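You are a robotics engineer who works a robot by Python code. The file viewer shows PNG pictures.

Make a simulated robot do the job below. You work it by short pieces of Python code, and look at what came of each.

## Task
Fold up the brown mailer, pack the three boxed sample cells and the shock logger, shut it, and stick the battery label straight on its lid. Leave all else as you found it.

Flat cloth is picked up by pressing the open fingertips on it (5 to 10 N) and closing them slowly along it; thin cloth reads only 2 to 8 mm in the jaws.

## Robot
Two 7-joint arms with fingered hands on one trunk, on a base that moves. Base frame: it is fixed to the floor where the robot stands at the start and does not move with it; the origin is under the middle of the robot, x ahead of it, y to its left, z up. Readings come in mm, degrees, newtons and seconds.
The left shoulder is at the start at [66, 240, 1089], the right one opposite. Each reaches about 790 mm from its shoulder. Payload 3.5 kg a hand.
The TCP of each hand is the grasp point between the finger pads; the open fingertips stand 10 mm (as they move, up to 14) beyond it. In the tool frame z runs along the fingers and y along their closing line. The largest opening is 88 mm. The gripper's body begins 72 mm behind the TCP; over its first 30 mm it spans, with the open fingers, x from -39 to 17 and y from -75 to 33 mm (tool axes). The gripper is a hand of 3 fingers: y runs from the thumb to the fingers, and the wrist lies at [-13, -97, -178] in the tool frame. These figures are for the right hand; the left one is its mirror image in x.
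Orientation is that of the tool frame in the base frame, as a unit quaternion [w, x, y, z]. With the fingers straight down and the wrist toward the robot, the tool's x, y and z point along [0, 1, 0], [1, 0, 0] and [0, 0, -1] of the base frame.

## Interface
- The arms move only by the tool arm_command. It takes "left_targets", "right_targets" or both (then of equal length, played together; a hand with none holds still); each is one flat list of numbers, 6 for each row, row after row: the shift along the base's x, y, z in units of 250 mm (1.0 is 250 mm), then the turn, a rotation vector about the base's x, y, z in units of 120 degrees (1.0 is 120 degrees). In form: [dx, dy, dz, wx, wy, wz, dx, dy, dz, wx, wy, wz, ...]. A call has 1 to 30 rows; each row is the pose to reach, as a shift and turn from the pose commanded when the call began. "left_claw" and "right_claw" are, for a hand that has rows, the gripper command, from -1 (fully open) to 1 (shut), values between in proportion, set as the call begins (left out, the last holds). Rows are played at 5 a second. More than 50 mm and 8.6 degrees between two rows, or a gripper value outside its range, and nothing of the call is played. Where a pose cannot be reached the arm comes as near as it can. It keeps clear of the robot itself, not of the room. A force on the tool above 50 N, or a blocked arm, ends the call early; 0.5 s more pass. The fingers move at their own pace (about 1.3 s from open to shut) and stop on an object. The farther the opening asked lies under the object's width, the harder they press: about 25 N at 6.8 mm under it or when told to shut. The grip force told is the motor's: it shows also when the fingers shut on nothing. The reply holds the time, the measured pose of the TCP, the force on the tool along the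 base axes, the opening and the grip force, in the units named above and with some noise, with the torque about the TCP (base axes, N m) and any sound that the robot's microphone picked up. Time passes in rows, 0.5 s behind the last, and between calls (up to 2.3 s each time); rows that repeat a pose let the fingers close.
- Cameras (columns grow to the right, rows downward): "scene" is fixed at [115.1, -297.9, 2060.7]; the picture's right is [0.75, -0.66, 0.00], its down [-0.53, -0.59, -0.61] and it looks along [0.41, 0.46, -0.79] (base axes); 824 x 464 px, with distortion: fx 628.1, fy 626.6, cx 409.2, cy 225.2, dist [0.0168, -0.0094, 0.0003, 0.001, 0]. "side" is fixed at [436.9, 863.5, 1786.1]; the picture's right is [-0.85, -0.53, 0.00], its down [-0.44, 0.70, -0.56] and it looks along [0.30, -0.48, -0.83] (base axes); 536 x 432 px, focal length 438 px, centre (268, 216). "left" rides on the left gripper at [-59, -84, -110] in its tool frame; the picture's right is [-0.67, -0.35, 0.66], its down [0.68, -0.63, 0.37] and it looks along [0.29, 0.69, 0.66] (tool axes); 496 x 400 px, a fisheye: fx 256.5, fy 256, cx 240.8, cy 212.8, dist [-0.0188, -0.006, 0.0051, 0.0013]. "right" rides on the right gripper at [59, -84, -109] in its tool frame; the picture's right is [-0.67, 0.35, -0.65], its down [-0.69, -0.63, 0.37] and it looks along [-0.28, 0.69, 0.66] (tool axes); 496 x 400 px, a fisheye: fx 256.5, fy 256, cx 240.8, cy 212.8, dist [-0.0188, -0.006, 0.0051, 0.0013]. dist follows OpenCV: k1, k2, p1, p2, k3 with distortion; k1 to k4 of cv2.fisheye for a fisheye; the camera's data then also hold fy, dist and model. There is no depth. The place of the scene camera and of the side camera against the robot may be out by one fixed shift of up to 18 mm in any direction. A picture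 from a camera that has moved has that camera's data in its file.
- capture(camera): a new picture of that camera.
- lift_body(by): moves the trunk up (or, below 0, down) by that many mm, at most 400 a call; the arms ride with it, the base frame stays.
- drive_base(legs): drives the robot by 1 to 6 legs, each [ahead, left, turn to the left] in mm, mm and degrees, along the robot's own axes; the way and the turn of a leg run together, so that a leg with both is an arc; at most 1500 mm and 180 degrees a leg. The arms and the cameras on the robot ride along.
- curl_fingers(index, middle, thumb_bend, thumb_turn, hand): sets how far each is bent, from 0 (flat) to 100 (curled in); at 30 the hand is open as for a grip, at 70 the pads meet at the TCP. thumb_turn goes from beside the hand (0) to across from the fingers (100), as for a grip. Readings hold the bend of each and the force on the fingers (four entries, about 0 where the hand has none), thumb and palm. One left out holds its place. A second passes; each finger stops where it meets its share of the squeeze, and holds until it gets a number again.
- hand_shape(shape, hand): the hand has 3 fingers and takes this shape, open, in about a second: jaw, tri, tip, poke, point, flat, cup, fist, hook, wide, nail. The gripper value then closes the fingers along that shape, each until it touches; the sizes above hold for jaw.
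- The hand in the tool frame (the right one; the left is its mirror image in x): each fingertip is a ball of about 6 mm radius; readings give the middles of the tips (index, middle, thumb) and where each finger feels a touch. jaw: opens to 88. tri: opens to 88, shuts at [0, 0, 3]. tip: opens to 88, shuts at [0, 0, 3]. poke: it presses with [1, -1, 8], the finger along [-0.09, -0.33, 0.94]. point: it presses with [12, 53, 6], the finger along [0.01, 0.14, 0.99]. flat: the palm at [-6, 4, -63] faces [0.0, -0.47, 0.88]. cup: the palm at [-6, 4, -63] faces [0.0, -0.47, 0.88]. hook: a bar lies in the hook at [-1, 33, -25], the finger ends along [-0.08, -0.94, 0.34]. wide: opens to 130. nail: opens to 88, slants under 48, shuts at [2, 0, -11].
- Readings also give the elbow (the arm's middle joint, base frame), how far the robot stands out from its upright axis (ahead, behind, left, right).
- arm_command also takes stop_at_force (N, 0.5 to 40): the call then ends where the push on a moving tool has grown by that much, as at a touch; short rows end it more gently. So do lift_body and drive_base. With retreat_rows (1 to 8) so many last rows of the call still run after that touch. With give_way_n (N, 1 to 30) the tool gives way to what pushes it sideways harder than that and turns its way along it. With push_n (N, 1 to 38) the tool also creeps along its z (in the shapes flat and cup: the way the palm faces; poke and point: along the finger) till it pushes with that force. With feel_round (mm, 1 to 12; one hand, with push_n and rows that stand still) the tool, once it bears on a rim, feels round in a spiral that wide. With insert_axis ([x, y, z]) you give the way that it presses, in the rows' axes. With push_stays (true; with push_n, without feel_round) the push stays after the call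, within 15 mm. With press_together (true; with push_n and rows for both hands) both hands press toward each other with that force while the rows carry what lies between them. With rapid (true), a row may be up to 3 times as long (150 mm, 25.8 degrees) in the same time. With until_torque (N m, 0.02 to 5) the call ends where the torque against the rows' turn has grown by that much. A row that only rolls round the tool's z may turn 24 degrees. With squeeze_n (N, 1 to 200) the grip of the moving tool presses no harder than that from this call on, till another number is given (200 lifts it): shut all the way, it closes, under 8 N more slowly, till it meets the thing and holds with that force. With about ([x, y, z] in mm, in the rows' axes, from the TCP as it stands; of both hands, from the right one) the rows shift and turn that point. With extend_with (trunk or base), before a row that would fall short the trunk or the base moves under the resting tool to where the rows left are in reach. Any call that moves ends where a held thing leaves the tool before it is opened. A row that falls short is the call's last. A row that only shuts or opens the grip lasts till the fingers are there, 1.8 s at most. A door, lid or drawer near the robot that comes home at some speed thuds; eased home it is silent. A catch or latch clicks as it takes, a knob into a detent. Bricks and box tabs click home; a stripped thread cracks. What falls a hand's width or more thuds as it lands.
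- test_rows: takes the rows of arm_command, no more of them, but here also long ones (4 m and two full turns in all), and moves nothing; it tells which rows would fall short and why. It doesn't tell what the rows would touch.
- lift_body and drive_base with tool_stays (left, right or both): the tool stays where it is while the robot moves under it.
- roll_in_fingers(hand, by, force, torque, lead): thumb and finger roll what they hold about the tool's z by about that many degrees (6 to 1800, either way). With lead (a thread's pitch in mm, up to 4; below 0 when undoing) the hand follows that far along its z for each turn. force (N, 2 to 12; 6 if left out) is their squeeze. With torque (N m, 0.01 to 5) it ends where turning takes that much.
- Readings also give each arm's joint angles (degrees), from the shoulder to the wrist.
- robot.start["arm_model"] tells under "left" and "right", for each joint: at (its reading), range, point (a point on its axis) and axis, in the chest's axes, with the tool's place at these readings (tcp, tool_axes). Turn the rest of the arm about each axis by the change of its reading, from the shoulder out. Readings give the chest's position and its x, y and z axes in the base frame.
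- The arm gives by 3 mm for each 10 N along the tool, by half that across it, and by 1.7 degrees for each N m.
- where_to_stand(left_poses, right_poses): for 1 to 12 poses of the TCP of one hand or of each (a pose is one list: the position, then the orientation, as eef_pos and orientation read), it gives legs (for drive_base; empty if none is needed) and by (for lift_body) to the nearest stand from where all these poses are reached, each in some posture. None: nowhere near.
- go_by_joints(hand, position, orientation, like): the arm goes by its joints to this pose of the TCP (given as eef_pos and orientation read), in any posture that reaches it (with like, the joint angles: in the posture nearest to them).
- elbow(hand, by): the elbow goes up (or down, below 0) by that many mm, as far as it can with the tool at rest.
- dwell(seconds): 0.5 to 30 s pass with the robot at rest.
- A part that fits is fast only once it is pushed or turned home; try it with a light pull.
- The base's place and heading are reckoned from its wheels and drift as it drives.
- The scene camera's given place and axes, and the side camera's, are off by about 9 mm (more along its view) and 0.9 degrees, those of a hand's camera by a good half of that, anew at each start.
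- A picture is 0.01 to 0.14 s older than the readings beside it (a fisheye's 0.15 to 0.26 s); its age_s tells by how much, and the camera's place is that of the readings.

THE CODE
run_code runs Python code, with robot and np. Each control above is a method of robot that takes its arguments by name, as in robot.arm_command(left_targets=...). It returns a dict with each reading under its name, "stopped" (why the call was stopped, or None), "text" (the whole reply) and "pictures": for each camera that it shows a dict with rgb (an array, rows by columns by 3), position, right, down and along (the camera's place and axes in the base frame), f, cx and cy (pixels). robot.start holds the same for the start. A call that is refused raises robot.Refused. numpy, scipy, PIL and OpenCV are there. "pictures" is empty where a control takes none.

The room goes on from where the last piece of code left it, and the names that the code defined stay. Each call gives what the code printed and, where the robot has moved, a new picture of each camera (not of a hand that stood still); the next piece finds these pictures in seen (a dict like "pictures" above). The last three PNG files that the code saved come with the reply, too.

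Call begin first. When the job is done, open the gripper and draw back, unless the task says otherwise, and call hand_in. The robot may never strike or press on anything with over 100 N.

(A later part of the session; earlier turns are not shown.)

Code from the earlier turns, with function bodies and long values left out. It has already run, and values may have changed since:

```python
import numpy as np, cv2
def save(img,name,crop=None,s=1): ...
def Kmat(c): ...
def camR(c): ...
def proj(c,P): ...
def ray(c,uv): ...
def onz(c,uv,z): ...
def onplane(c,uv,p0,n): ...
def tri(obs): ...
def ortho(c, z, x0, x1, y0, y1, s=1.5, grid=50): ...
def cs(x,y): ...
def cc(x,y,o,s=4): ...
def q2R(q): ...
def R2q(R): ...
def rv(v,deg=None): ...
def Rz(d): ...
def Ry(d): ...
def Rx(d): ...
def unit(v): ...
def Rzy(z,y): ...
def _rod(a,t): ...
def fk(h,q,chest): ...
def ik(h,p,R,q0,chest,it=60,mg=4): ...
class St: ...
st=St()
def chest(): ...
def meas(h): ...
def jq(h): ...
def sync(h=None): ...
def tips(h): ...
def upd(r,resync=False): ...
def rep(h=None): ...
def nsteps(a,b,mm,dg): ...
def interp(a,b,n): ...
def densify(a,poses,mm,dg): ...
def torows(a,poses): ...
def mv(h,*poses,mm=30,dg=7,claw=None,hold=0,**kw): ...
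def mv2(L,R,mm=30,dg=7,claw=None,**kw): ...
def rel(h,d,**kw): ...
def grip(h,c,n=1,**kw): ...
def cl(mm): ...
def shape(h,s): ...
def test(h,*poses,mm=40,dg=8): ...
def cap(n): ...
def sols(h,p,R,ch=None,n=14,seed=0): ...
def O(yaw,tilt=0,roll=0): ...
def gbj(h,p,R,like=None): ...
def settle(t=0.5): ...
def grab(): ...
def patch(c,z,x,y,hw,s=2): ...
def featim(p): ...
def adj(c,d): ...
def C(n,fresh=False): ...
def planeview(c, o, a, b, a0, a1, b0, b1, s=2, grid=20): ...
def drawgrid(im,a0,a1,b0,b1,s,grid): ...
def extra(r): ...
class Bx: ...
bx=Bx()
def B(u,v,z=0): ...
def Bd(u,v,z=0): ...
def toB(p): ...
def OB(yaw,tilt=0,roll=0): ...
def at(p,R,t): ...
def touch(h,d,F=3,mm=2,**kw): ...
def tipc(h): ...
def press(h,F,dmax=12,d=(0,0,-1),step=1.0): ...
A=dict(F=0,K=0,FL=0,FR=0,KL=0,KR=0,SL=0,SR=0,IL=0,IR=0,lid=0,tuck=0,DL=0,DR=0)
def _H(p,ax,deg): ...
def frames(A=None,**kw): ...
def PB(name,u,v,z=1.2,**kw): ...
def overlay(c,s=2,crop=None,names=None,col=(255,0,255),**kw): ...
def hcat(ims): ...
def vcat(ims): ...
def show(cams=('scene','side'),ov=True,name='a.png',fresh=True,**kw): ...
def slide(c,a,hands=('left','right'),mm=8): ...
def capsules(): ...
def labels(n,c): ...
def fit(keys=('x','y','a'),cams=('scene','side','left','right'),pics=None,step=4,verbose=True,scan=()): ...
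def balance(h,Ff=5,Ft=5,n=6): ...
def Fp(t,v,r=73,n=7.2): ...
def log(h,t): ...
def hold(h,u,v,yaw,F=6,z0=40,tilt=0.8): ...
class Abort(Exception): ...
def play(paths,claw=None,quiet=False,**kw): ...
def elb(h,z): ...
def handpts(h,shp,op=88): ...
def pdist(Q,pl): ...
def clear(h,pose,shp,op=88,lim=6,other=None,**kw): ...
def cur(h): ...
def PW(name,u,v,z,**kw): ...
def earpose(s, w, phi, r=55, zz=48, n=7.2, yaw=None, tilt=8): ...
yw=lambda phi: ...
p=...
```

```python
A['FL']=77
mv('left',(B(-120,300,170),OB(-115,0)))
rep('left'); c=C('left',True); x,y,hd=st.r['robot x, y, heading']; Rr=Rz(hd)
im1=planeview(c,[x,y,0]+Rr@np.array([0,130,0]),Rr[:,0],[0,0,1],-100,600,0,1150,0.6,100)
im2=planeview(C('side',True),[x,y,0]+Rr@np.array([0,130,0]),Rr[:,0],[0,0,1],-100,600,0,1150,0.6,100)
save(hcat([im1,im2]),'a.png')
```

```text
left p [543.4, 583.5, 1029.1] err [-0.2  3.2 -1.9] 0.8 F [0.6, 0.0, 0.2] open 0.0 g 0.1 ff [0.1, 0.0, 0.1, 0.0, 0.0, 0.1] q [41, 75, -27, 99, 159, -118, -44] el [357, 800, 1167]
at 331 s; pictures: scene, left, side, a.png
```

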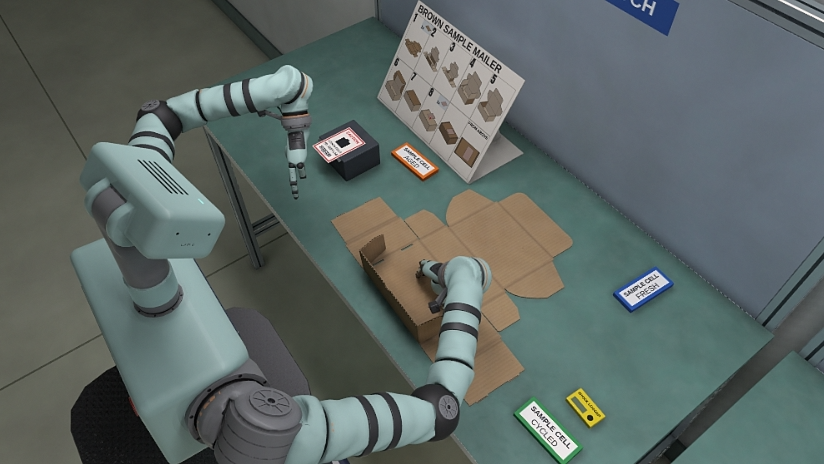

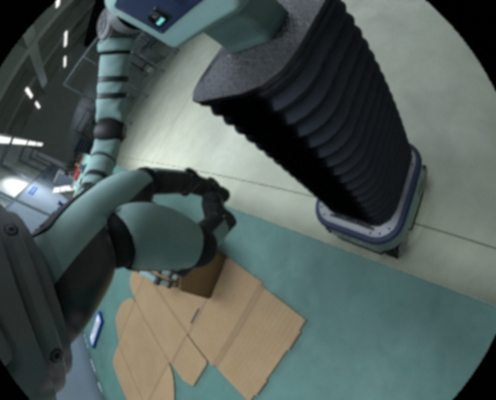

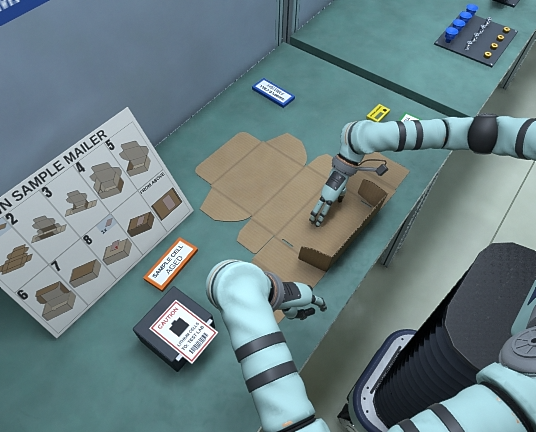

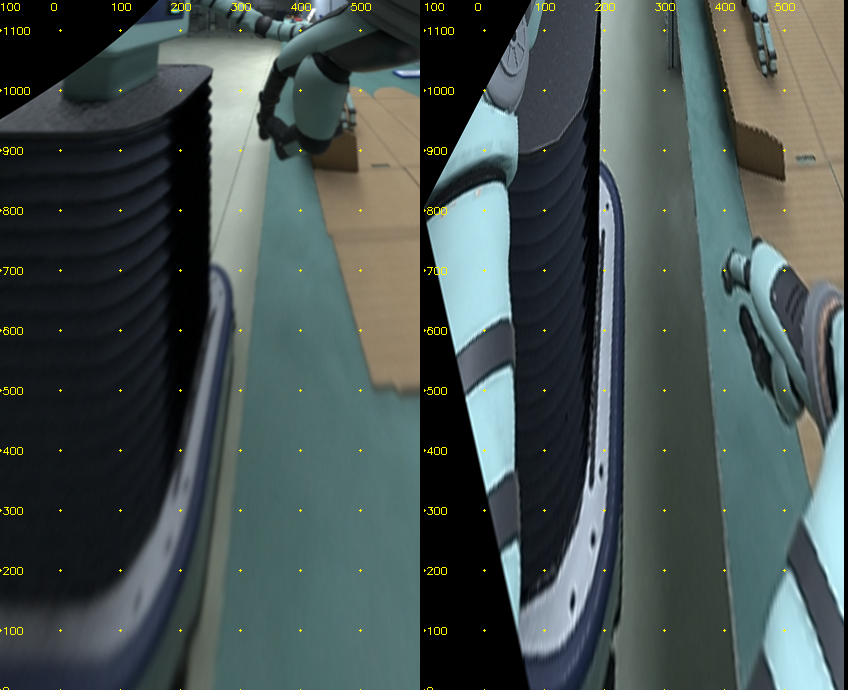

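```python
mv('right',(st.cmd['right'][0]+[0,0,40],None),(B(18,-60,140),OB(80)),(B(-20,-215,170),OB(50,-10)))
mv('left',(B(-20,215,170),OB(-50,-10))); shape('left','jaw'); shape('right','nail'); grip('right',cl(40),3)
settle()
def posefit(cams):
    fit(cams=cams,verbose=False,step=2); return np.r_[bx.c,bx.a]
print('before: fixed',posefit(('scene','side')),'hands',posefit(('left','right')))
r=upd(robot.drive_base(legs=[[100,0,0]])); print(extra(r),r['stopped']); r=upd(robot.lift_body(by=-50)); settle(1.5); print(st.r['robot x, y, heading'],chest())
mv2([(B(40,215,170),OB(-50,-10))],[(B(40,-215,170),OB(50,-10))]); settle()
pf=posefit(('scene','side')); ph=posefit(('left','right')); print('after: fixed',pf,'hands',ph); rep()
```

```text
before: fixed [616.8  267.75  -8.65] hands [617.3  266.25  -8.5 ]
[] None
[216.1, 298.3, -7.1] ([230.3, 300.3, 1160.0], [[0.9844, -0.1194, -0.129], [0.1204, 0.9927, -0.0001], [0.128, -0.0155, 0.9916]])
after: fixed [616.8  266.75  -8.5 ] hands [616.8   267.     -8.725]
left p [688.9, 473.4, 1029.9] err [0. 0. 0.] 0.0 F [0.3, -0.4, 0.1] open 88.0 g 0.1 ff [0.0, 0.1, 0.0, 0.0, 0.1, 0.0] q [66, 80, -45, 118, 120, -84, 27] el [500, 768, 1183]
right p [624.5, 47.8, 1032.4] err [0. 0. 0.] 0.0 F [-0.1, 0.0, 0.0] open 40.9 g 0.1 ff [0.0, 0.0, 0.1, 0.1, 0.0, 0.0] q [71, 80, -49, 122, 117, -83, 35] el [387, -215, 1190]
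at 349 s; pictures: scene, right, left, side
```

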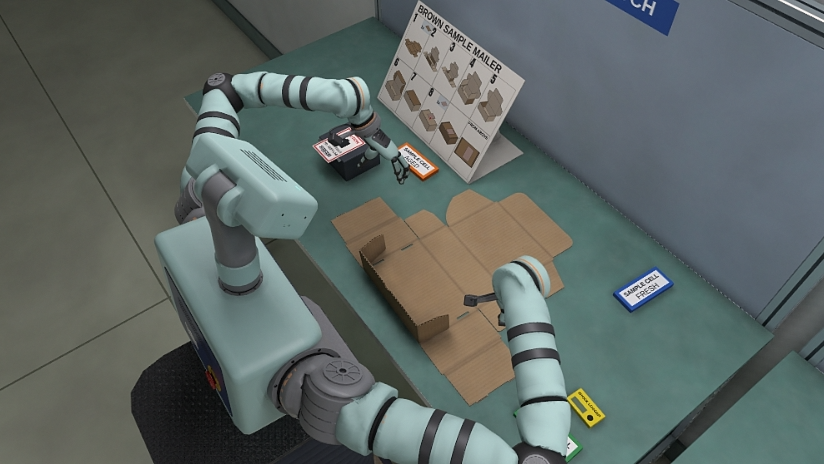

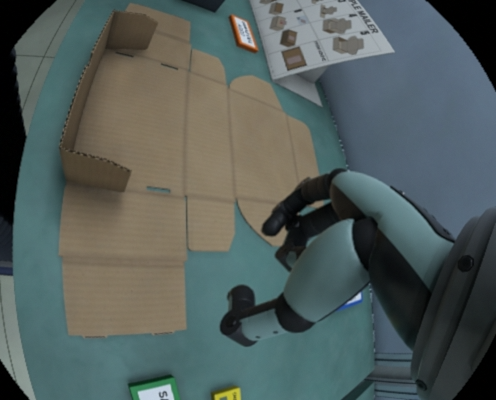

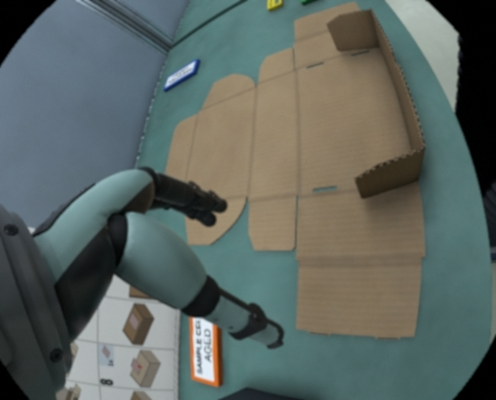

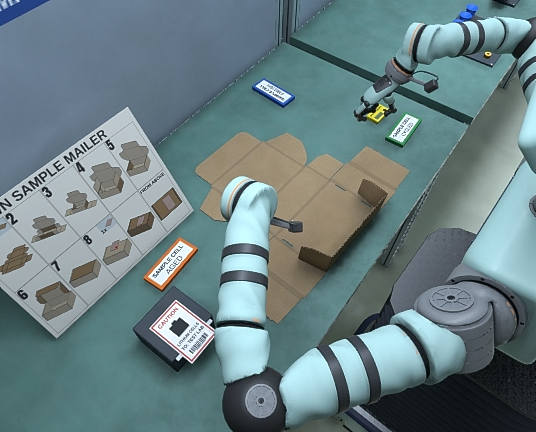

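```python
mv('left',(B(30,40,140),OB(-80))); hold('left',30,-10,-88,7.5)
fit(step=2)
th=np.array(st.r['right_fingertips'][2]); Rn=OB(78,7)
print(test('right',at(B(236,-198,50),Rn,th),at(B(236,-198,6),Rn,th),at(B(240,-170,6),Rn,th)))
mv('right',at(B(236,-198,50),Rn,th),at(B(236,-198,13),Rn,th),mm=20)
press('right',2.5,step=0.7); log('right',0)
for k in range(5):
    rel('right',Bd(0.8,5,0),mm=2.5); log('right',k)
    if st.r['right_finger forces'][4]>6: break
show(('right',))
```

```text
left hold [0.1, 5.9, 0.0, 0.1, 9.0, 0.1] [0.2, 0.9, 14.6]
fit {'x': 617.0, 'y': 266.0, 'a': -8.4}
every row is in reach
right fingertips at the last pose, as now bent (base frame): [[850.0, 110.0, 872.0], [846.0, 77.0, 898.0], [831.0, 61.0, 867.0]]
0 [[248.8, -148.8, 11.9], [249.6, -182.4, 36.8], [236.9, -199.4, 5.6]] [0.0, 0.0, 0.0, 0.0, 2.1, 0.1] [0.4, -0.9, 2.6] [0.1, 5.2, 0.0, 0.1, 9.2, 0.1]
0 [[249.8, -142.8, 10.4], [250.5, -176.4, 35.4], [237.7, -194.0, 5.7]] [0.0, 0.0, 0.1, 0.0, 1.8, 0.1] [-0.5, -0.9, 2.5] [0.1, 4.2, 0.1, 0.0, 10.5, 0.1]
1 [[250.8, -139.0, 9.4], [251.5, -172.6, 34.4], [238.6, -190.2, 4.7]] [0.1, 0.1, 0.0, 0.1, 0.5, 0.0] [-0.1, -0.4, 0.8] [0.1, 5.9, 0.0, 0.0, 9.0, 0.1]
2 [[251.0, -133.3, 9.7], [251.6, -166.9, 34.6], [240.5, -182.9, 5.1]] [0.0, 0.0, 0.0, 0.0, 0.7, 0.0] [0.4, -0.2, 1.4] [0.1, 5.5, 0.1, 0.0, 11.4, 0.0]
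3 [[251.1, -130.4, 10.3], [251.9, -163.9, 35.4], [240.1, -181.0, 5.1]] [0.1, 0.0, 0.1, 0.1, 6.9, 0.1] [0.1, -5.3, 4.0] [0.0, 6.8, 0.0, 0.0, 10.0, 0.0]
at 373 s; pictures: scene, right, left, side, a.png
```

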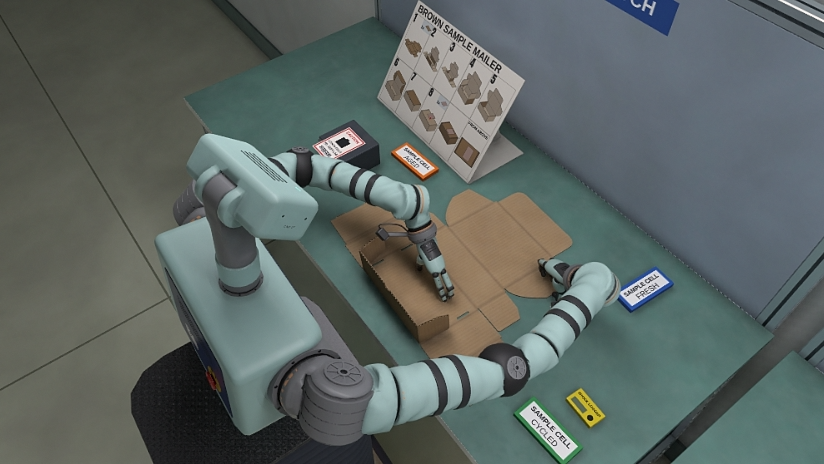

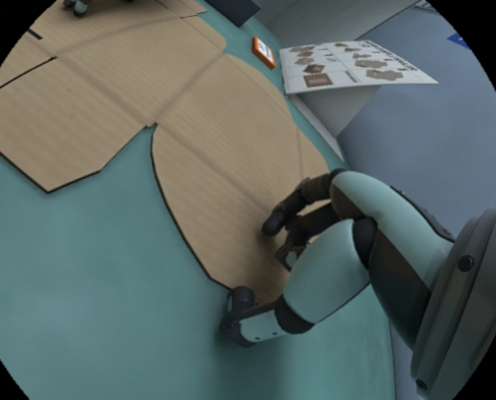

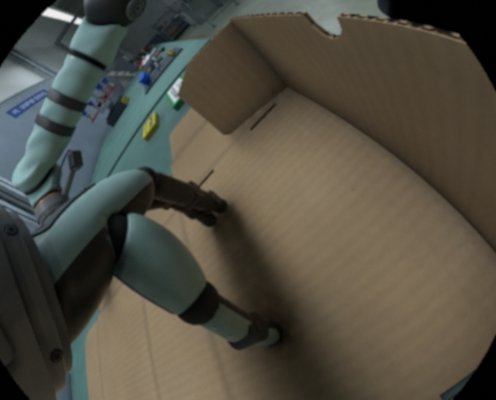

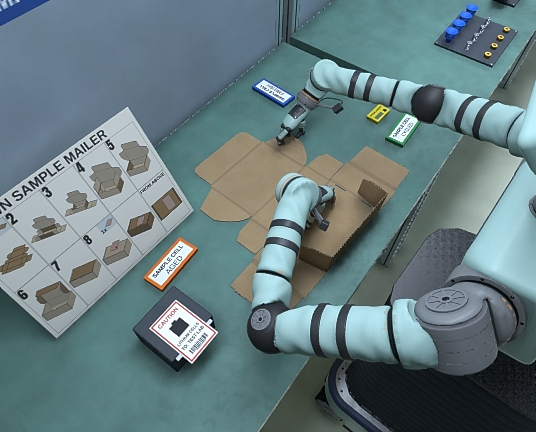

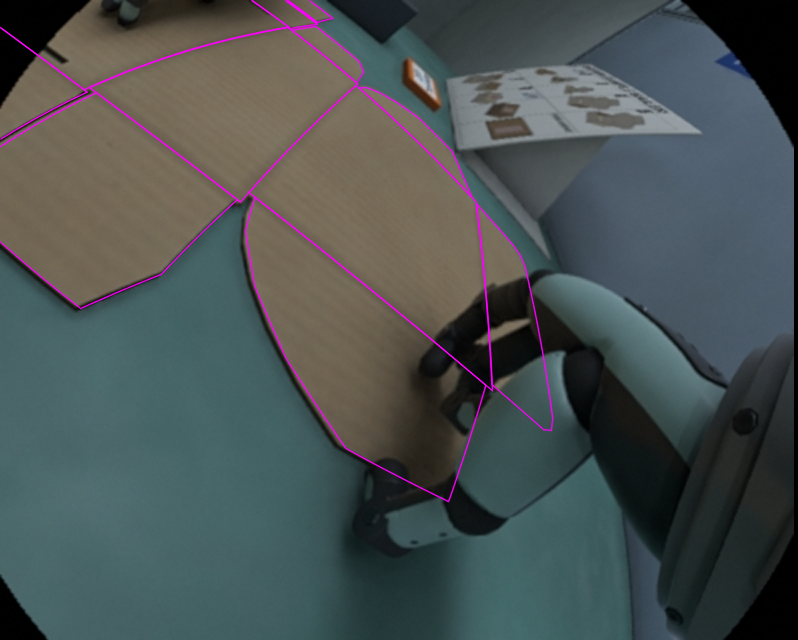

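```python
ims=[]
for k in range(4):
    rel('right',Bd(0,0.3,3),mm=1.5); log('right',k)
    robot.dwell(seconds=0.5); ims.append(cv2.resize(cap('right')['rgb'][230:370,170:310],None,fx=2.5,fy=2.5,interpolation=cv2.INTER_CUBIC))
save(hcat(ims),'a.png')
```

```text
0 [[251.5, -129.7, 12.4], [252.2, -163.3, 37.4], [238.7, -180.7, 7.5]] [0.0, 0.1, 0.1, 0.0, 5.7, 0.0] [0.6, -5.7, 0.4] [0.1, 6.2, 0.1, 0.1, 10.1, 0.1]
1 [[251.7, -131.3, 15.9], [252.4, -164.9, 40.9], [237.4, -181.7, 12.0]] [0.0, 0.1, 0.1, 0.1, 4.5, 0.0] [1.0, -3.9, 0.3] [0.0, 5.0, 0.0, 0.1, 12.2, 0.0]
2 [[250.7, -127.3, 20.0], [251.4, -160.9, 44.9], [240.2, -177.8, 15.4]] [0.0, 0.0, 0.1, 0.0, 0.1, 0.0] [-0.6, 0.2, 0.3] [0.0, 4.6, 0.0, 0.1, 12.0, 0.0]
3 [[251.0, -128.2, 21.6], [251.7, -161.8, 46.5], [240.4, -178.6, 17.0]] [0.0, 0.1, 0.0, 0.0, 0.0, 0.0] [-0.7, -0.6, -0.1] [0.0, 5.6, 0.0, 0.0, 11.2, 0.0]
at 383 s; pictures: scene, right, side, a.png
```

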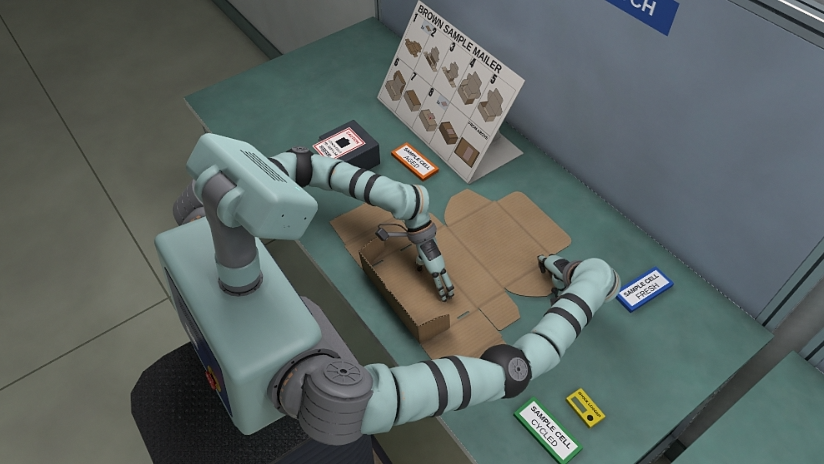

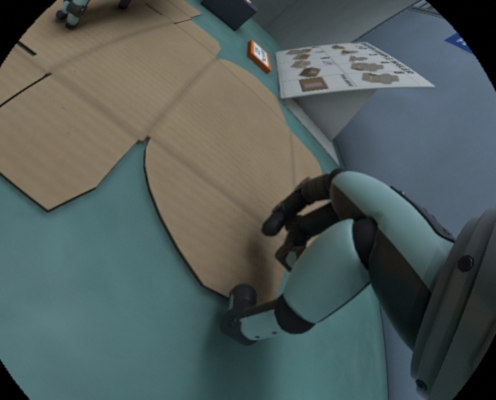

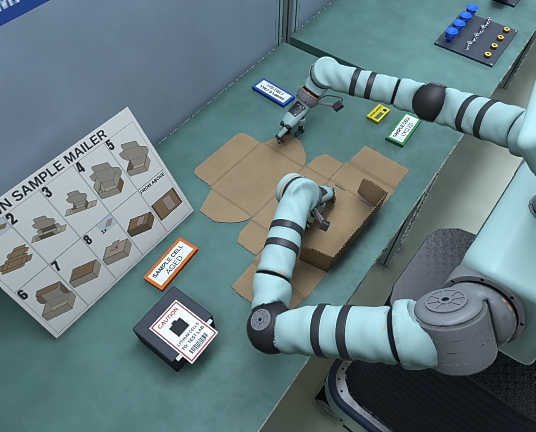

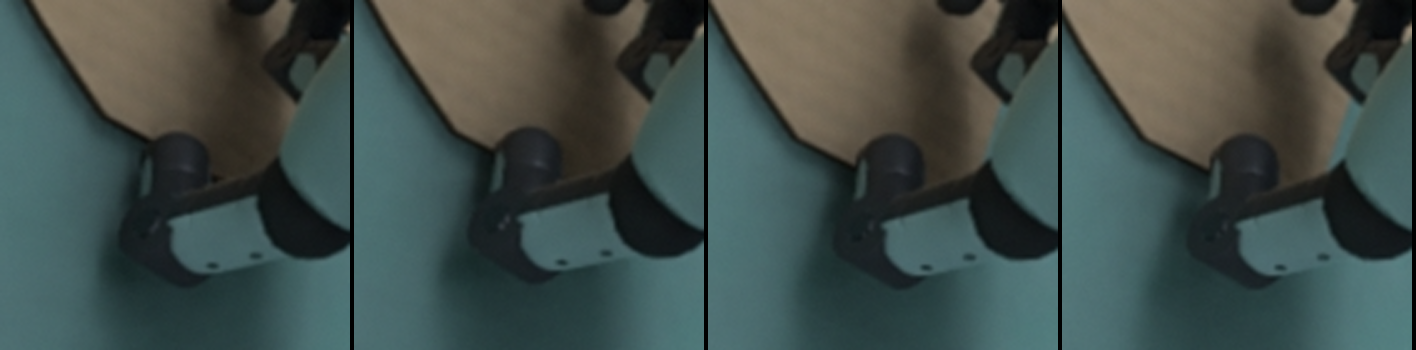

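```python
mv('right',at(B(236,-205,25),OB(80,10),th))
TH={}
for o in [86,80,74,68,62,56,50,44]:
    grip('right',cl(o),2); TH[o]=np.array(st.r['right_fingertips'][2]); 
print({k:v.tolist() for k,v in TH.items()})
grip('right',cl(80),4)
fit(step=2)
Rn=OB(80,10)
mv('right',at(B(238,-189,20),Rn,TH[80]),at(B(238,-189,11),Rn,TH[80]),mm=10)
press('right',1.0,step=0.5); log('right',0)
for k in range(8):
    rel('right',Bd(0,1.5,0)); log('right',k)
    if st.r['right_finger forces'][4]>4: break
```

```text
{86: [0.0, -50.2, 0.9], 80: [0.2, -47.1, 1.9], 74: [0.0, -42.5, 3.0], 68: [-0.2, -40.7, 0.7], 62: [-0.4, -36.8, -3.2], 56: [-0.2, -32.4, -6.1], 50: [-0.2, -30.8, -10.3], 44: [0.0, -28.0, -11.5]}
fit {'x': 615.5, 'y': 266.5, 'a': -7.7}
0 [[255.9, -98.6, 18.4], [254.4, -154.4, 52.1], [239.6, -189.7, 4.0]] [0.0, 0.0, 0.1, 0.0, 1.0, 0.0] [-0.3, -0.6, 1.0] [0.1, 4.1, 0.0, 0.0, 12.0, 0.0]
0 [[255.3, -98.4, 19.7], [253.8, -154.2, 53.6], [239.2, -189.6, 5.5]] [0.0, 0.1, 0.0, 0.0, 2.6, 0.0] [0.2, -1.3, 1.8] [0.1, 5.5, 0.1, 0.0, 10.8, 0.0]
1 [[254.3, -97.1, 18.7], [252.9, -152.9, 52.6], [238.0, -187.0, 6.0]] [0.1, 0.1, 0.1, 0.0, 3.4, 0.1] [-1.2, -0.7, 2.8] [0.1, 5.4, 0.0, 0.0, 10.8, 0.0]
2 [[256.5, -96.7, 19.0], [255.0, -152.5, 52.9], [239.8, -185.3, 5.6]] [0.0, 0.0, 0.1, 0.1, 4.0, 0.0] [-0.4, -1.1, 3.0] [0.1, 5.6, 0.0, 0.1, 10.5, 0.0]
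3 [[255.8, -94.9, 19.6], [254.4, -150.7, 53.5], [239.8, -182.6, 5.6]] [0.0, 0.0, 0.0, 0.1, 4.4, 0.0] [-0.3, -2.6, 3.4] [0.0, 5.5, 0.0, 0.1, 11.1, 0.0]
at 407 s; pictures: scene, right, side
```

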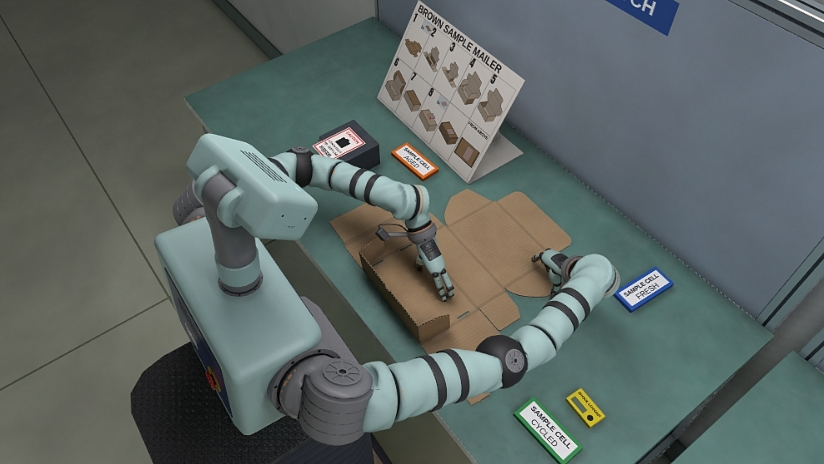

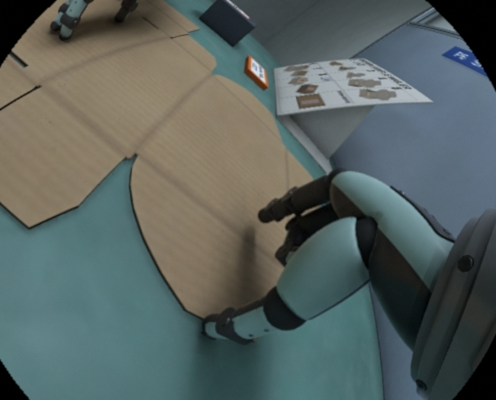

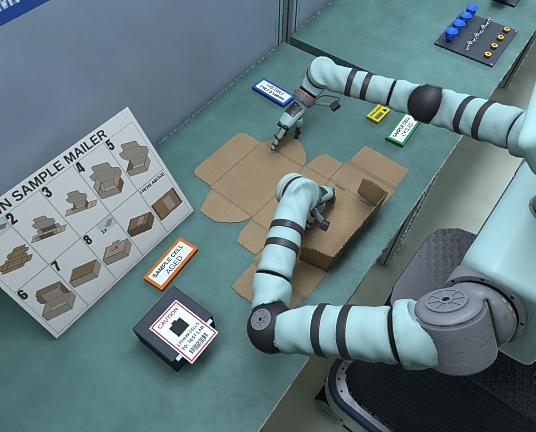

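```python
ks=sorted(TH); 
def thumb(o): return np.array([np.interp(o,ks,[TH[k][i] for k in ks]) for i in range(3)])
P=st.cmd['right'][0]+st.cmd['right'][1]@thumb(80); print(toB(P))
ims=[]
for i,o in enumerate([76,72,68,64,60,56,52,48,44]):
    P=P+Bd(0,0.45,0.55 if o<74 else 0.2)
    mv('right',at(P,Rn,thumb(o)),claw=cl(o)); log('right',o)
    if o in(68,60,52,44): ims.append(cv2.resize(cap('right')['rgb'][230:370,160:300],None,fx=2.5,fy=2.5,interpolation=cv2.INTER_CUBIC))
save(hcat(ims),'a.png')
```

```text
[ 238. -183.    5.]
76 [[254.5, -99.7, 18.8], [254.1, -152.8, 53.3], [240.3, -183.8, 5.2]] [0.1, 0.0, 0.0, 0.0, 2.4, 0.1] [0.3, -0.2, 2.3] [0.0, 7.0, 0.1, 0.0, 9.1, 0.1]
72 [[252.1, -106.2, 17.2], [252.4, -154.7, 55.7], [238.2, -183.0, 6.4]] [0.1, 0.0, 0.0, 0.1, 4.0, 0.0] [-0.5, -1.9, 2.8] [0.0, 6.2, 0.1, 0.0, 9.6, 0.0]
68 [[252.9, -107.9, 16.3], [251.7, -156.3, 56.4], [239.7, -183.3, 5.0]] [0.0, 0.0, 0.1, 0.0, 5.5, 0.0] [-0.8, -1.5, 5.0] [0.1, 4.3, 0.0, 0.0, 11.5, 0.0]
64 [[251.9, -110.6, 16.0], [251.3, -157.5, 56.2], [239.0, -183.1, 5.4]] [0.1, 0.1, 0.0, 0.1, 9.6, 0.0] [-0.7, -2.5, 9.1] [0.0, 6.8, 0.0, 0.1, 9.6, 0.0]
60 [[251.0, -111.8, 16.4], [250.3, -158.6, 56.7], [239.2, -183.6, 6.1]] [0.1, 0.1, 0.1, 0.1, 13.6, 0.0] [-0.8, -2.4, 13.4] [0.0, 4.5, 0.0, 0.0, 10.9, 0.0]
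56 [[250.4, -114.7, 15.1], [249.9, -161.4, 55.9], [238.9, -184.2, 5.8]] [0.0, 0.1, 0.0, 0.0, 18.5, 0.0] [-0.9, -0.4, 19.0] [0.0, 4.1, 0.0, 0.0, 10.7, 0.0]
52 [[250.3, -119.4, 13.7], [251.3, -161.2, 57.5], [238.0, -183.7, 6.2]] [0.1, 0.0, 0.1, 0.0, 19.6, 0.0] [-1.7, -3.6, 19.6] [0.0, 5.2, 0.0, 0.1, 9.6, 0.0]
48 [[246.5, -132.9, 9.8], [249.6, -163.3, 57.9], [238.7, -181.1, 6.1]] [0.0, 0.0, 0.0, 0.0, 21.5, 0.0] [-2.2, -9.3, 21.0] [0.0, 5.9, 0.1, 0.0, 9.1, 0.0]
44 [[245.6, -141.7, 10.0], [249.8, -165.8, 57.6], [240.6, -173.9, 7.9]] [0.1, 0.0, 0.0, 0.1, 24.1, 0.1] [-2.3, -10.2, 16.9] [0.1, 6.9, 0.0, 0.0, 8.0, 0.0]
at 417 s; pictures: scene, right, side, a.png
```

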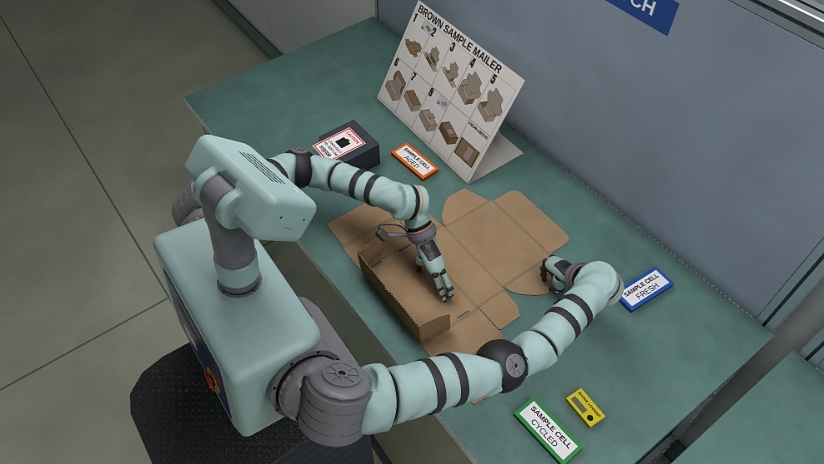

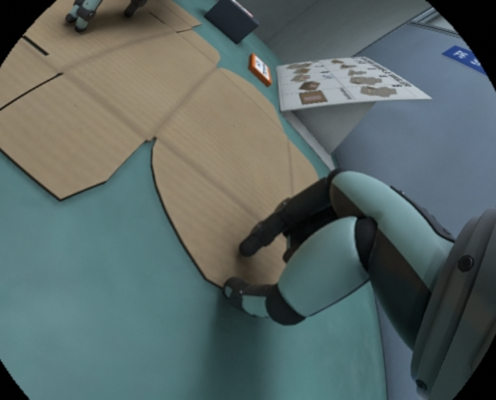

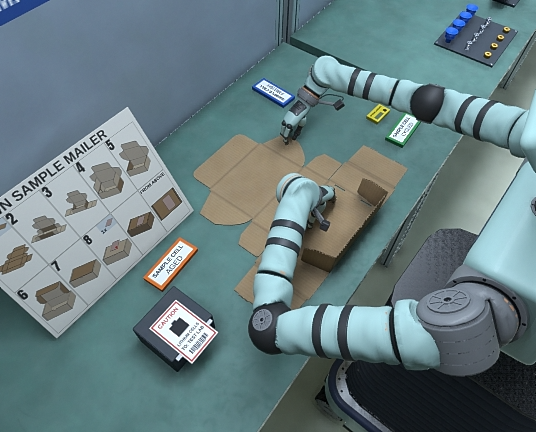

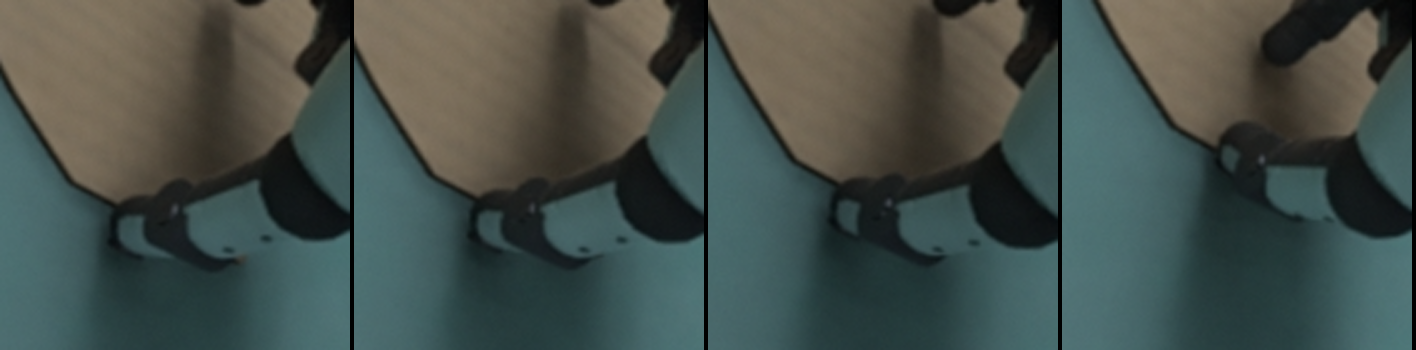

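```python
rel('right',Bd(0,-2,14),mm=5); rel('right',Bd(0,-10,40)); grip('right',-1,3); grip('right',cl(44),4); sync('right')
mv('right',(B(150,-230,120),OB(70,0)))
mv('left',(st.cmd['left'][0]+[0,0,40],None),(B(30,30,130),OB(-70)))
settle(); fit(('x','y','a','F','FR')); print(st.r['right_fingertips']); show(('right','side'))
```

```text
>> ['stopped in row 3 (right hand): the held thing left the tool; the commanded pose is now the measured one']
  STOP: stopped in row 3 (right hand): the held thing left the tool; the commanded pose is now the measured one
['stopped in row 3 (right hand): the held thing left the tool; the commanded pose is now the measured one']
left p [645.9, 254.1, 871.3] err [1.  1.5 8. ] 0.6 F [1.0, -0.3, 3.0] open 78.2 g 0.1 ff [0.0, 0.0, 0.1, 0.0, 2.0, 0.0] q [58, 38, -54, 104, 98, -73, -4] el [564, 623, 1020]
right p [839.7, 81.9, 874.8] err [0. 0. 0.] 0.0 F [-0.4, -0.6, -0.7] open 71.8 g 25.0 ff [0.0, 0.0, 0.1, 0.0, 0.0, 0.1] q [70, 31, -41, 38, 127, -84, -50] el [526, -46, 1066]
Traceback (most recent call last):
  File "code40", line 2, in <module>
    rel('right',Bd(0,-2,14),mm=5); rel('right',Bd(0,-10,40)); grip('right',-1,3); grip('right',cl(44),4); sync('right')
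    ~~~^^^^^^^^^^^^^^^^^^^^^^^^^^
  File "code23", line 9, in play
    print(extra(r)); rep(); raise Abort(str(r['stopped']))
                            ^^^^^^^^^^^^^^^^^^^^^^^^^^^^^^
Abort: stopped in row 3 (right hand): the held thing left the tool; the commanded pose is now the measured one
at 420 s; pictures: scene, right, left, side
```

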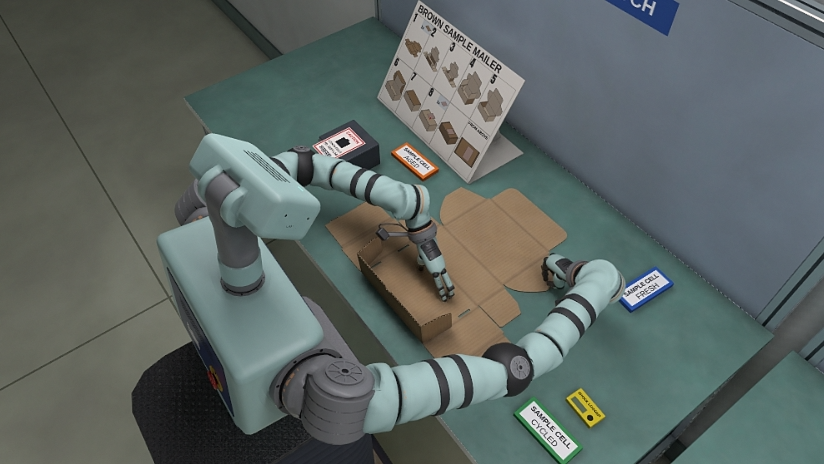

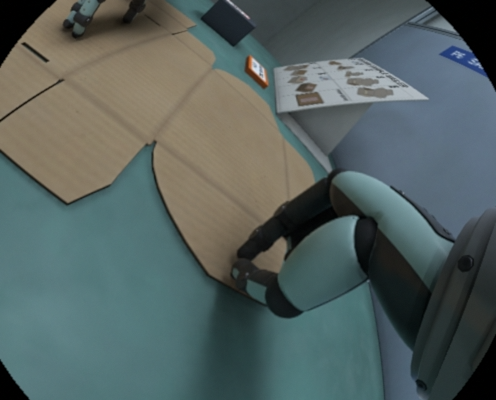

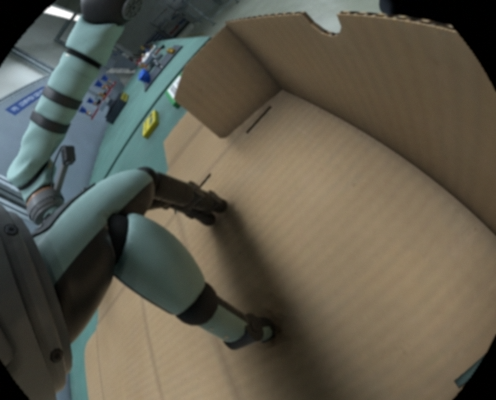

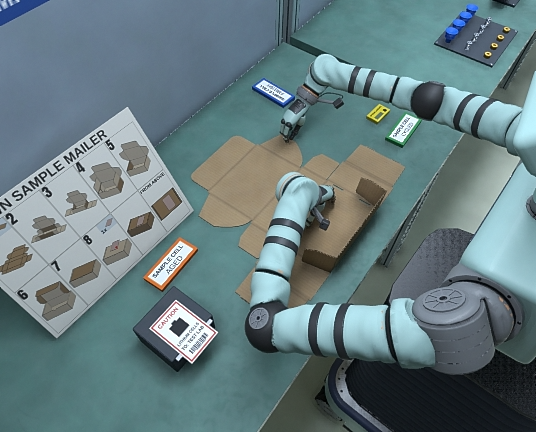

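```python
rel('right',Bd(0,0,40),claw=-1); grip('right',cl(44),4); sync('right')
mv('right',(B(150,-230,120),OB(70,0)))
mv('left',(st.cmd['left'][0]+[0,0,45],None),(B(30,30,130),OB(-70)))
settle(); bx.a=-4; fit(('x','y','a','F','FR')); print(st.r['right_fingertips']); show(('right','side'))
```

```text
fit {'x': 615.0, 'y': 268.2, 'a': -5.2, 'F': 85.5, 'FR': 80.1}
[[0.7, 27.6, -11.1], [-6.9, -3.0, -38.7], [0.4, -29.8, -11.0]]
at 430 s; pictures: scene, right, left, side, a.png
```

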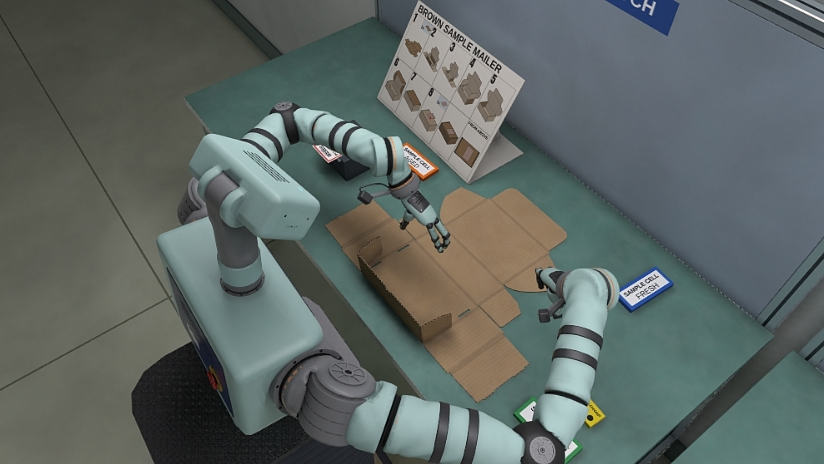

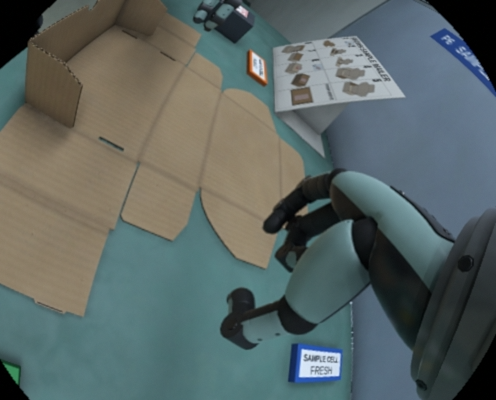

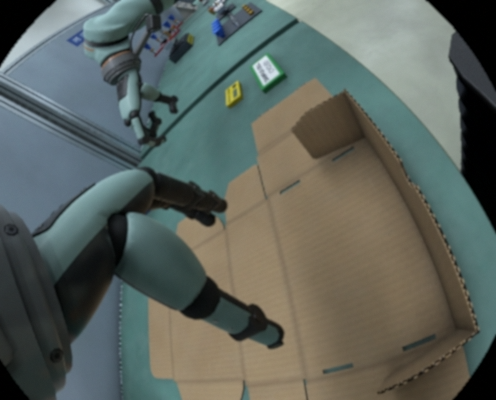

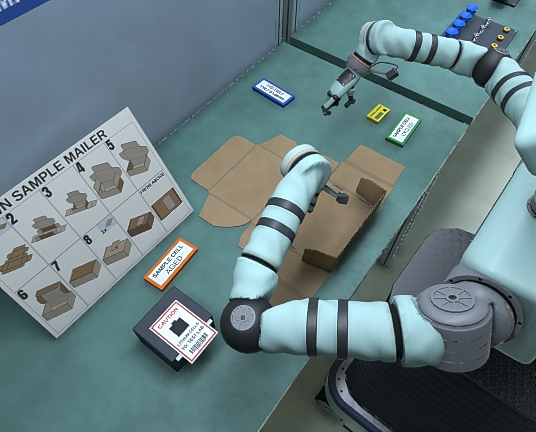

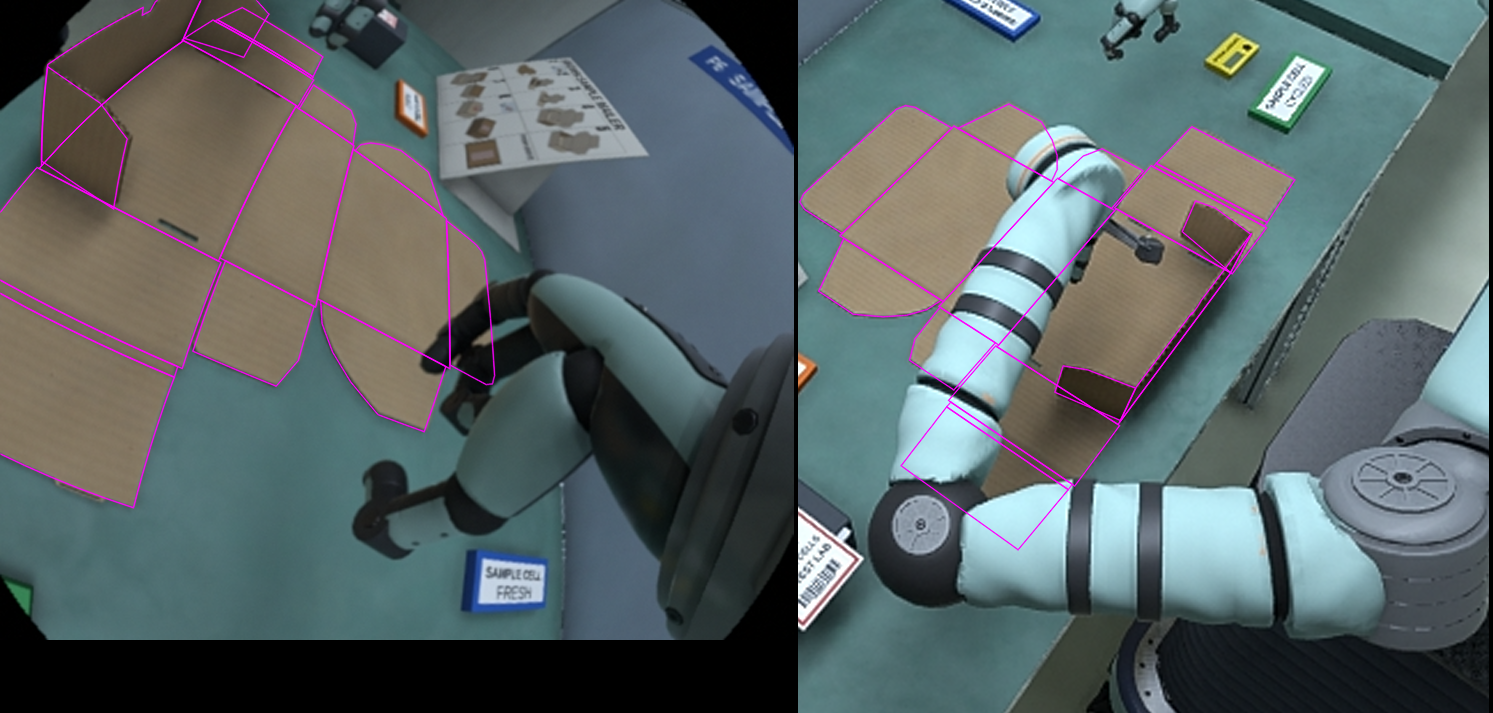

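```python
def pinchpose(nm,u,v,flip=1,up=0):
    T=frames()[nm]; n=Rz(bx.a)@T[:3,2]*flip; p=PW(nm,u,v,1.2)
    n=unit(n*[1,1,0]); return (p+[0,0,up],Rzy([0,0,-1],n))
pe=pinchpose('FR',-(76+57),-(115+26),-1)
print(toB(pe[0]),clear('left',pe,'jaw',op=36))
mv('left',(pe[0]+[0,0,75],pe[1]),claw=cl(36)); mv('left',pe,mm=15)
grip('left',1,6,squeeze_n=10); rep('left'); log('left',0)
rel('left',[0,0,24],mm=5); rep('left')
th=np.array(st.r['right_fingertips'][2]); Rn=OB(60,20)
mv('right',at(B(198,-195,50),Rn,th),at(B(198,-195,12),Rn,th),mm=20); log('right',0)
show(('right','left'))
```

```text
[ -54.93633979 -119.45898047   60.03400132] {}
left p [548.4, 152.1, 920.7] err [-1.1 -2.2 -0.3] 0.3 F [0.6, 0.0, 0.1] open 0.0 g 9.9 ff [5.9, 3.7, 0.0, 0.0, 9.5, 0.1] q [72, 24, -62, 107, 96, -78, 15] el [596, 525, 1054]
0 [[-60.4, -123.3, 56.9], [-47.6, -125.5, 56.1], [-54.2, -113.0, 57.6]] [5.9, 3.7, 0.0, 0.0, 9.5, 0.1] [0.6, 0.0, 0.1] [0.0, 0.0, 0.0, 0.0, 0.0, 0.0]
left p [548.3, 153.3, 946.6] err [-1.2 -1.   1.6] 0.3 F [-0.7, 0.3, -0.9] open 0.0 g 9.7 ff [5.9, 3.8, 0.1, 0.0, 9.7, 0.0] q [75, 24, -61, 108, 100, -79, 17] el [604, 524, 1067]
0 [[225.1, -148.6, 31.8], [212.6, -185.5, 47.2], [198.5, -195.4, 11.9]] [0.0, 0.0, 0.0, 0.0, 0.0, 0.0] [-0.2, -0.4, -0.3] [5.4, 4.0, 0.0, 0.0, 9.5, 0.0]
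at 440 s; pictures: scene, right, left, side, a.png
```

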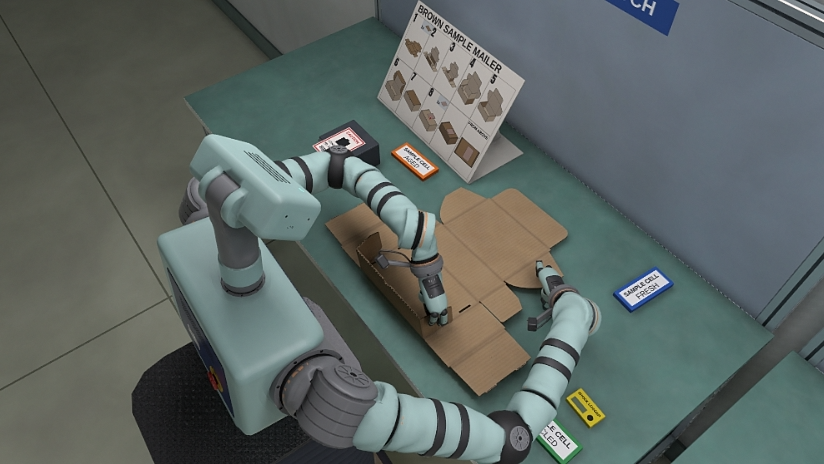

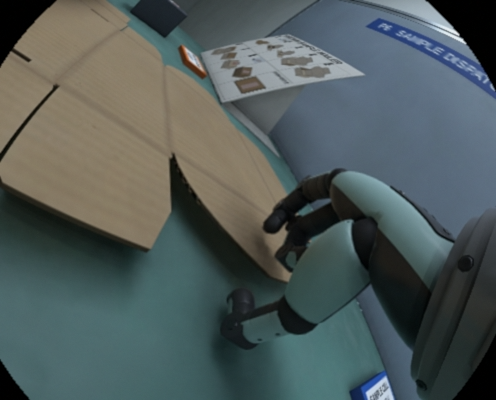

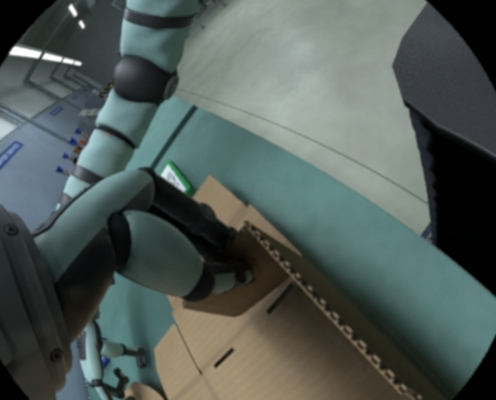

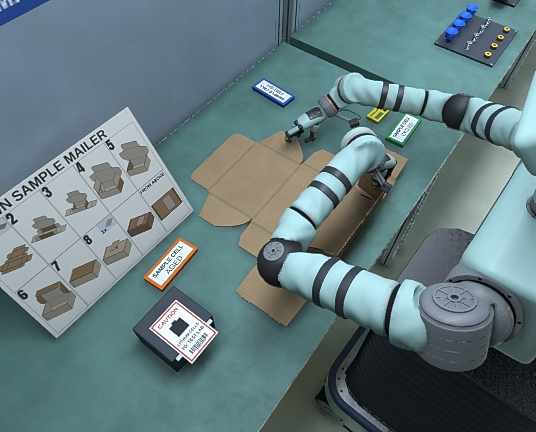

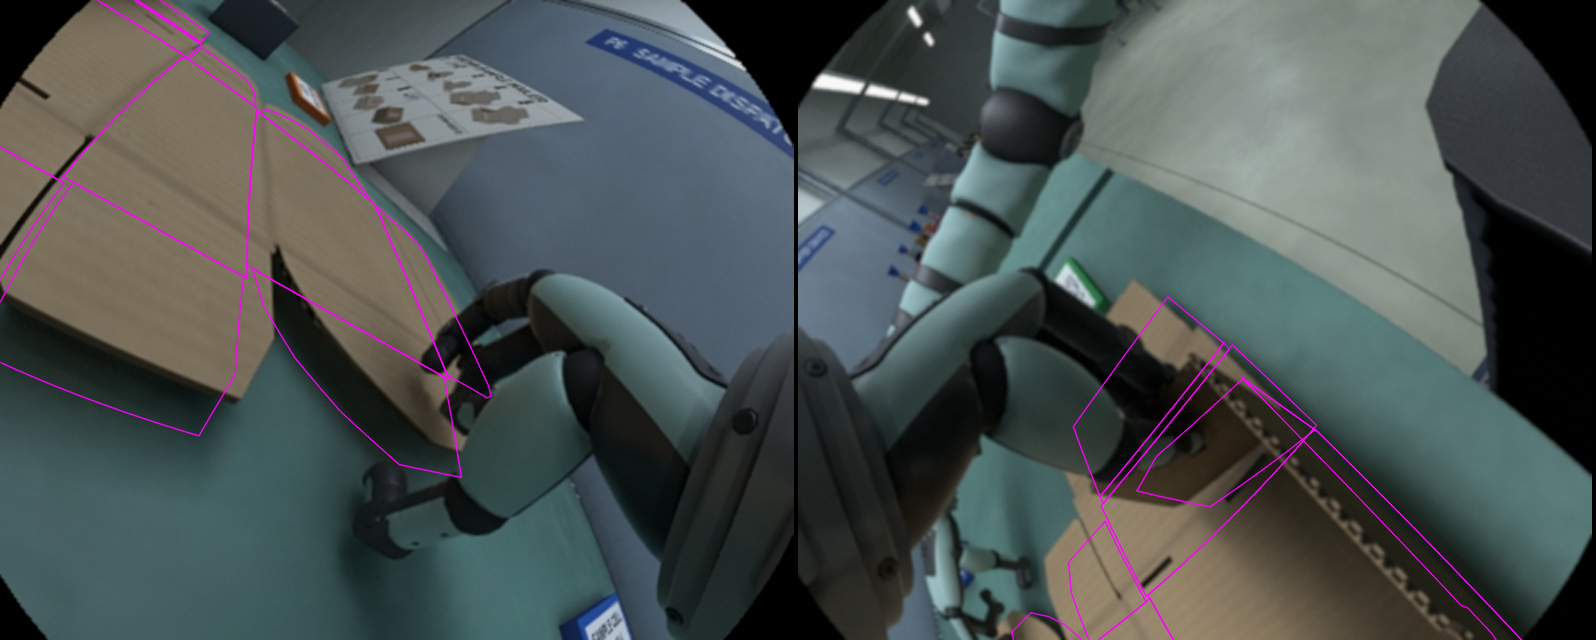

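```python
c=C('right',True)
def hgt(c,uv,u,v):
    zs=np.arange(0,120,0.5); e=np.linalg.norm(proj(c,[B(u,v,z) for z in zs])-uv,axis=1); return zs[e.argmin()],round(e.min(),1)
print(hgt(c,(173,155),160,-107),hgt(c,(149,250),140,-187),hgt(c,(275,279),225,-179))
mv('right',at(B(198,-195,9.5),Rn,th),mm=4); log('right',0)
r=mv('right',at(B(215.5,-163,9.5),Rn,th),mm=4,stop_at_force=3); log('right',0)
```

```text
(np.float64(15.0), np.float64(2.8)) (np.float64(20.5), np.float64(0.8)) (np.float64(20.5), np.float64(3.3))
0 [[224.8, -149.3, 29.9], [212.3, -186.3, 45.3], [198.2, -196.1, 10.0]] [0.0, 0.0, 0.0, 0.0, 0.1, 0.1] [-0.7, -0.2, 0.0] [5.4, 4.2, 0.0, 0.1, 9.5, 0.0]
0 [[241.8, -117.7, 30.2], [229.5, -154.7, 45.6], [215.5, -164.6, 10.3]] [0.0, 0.0, 0.1, 0.0, 0.1, 0.1] [-0.2, -0.1, 0.5] [5.1, 4.5, 0.1, 0.0, 9.8, 0.0]
at 443 s; pictures: scene, right, side
```

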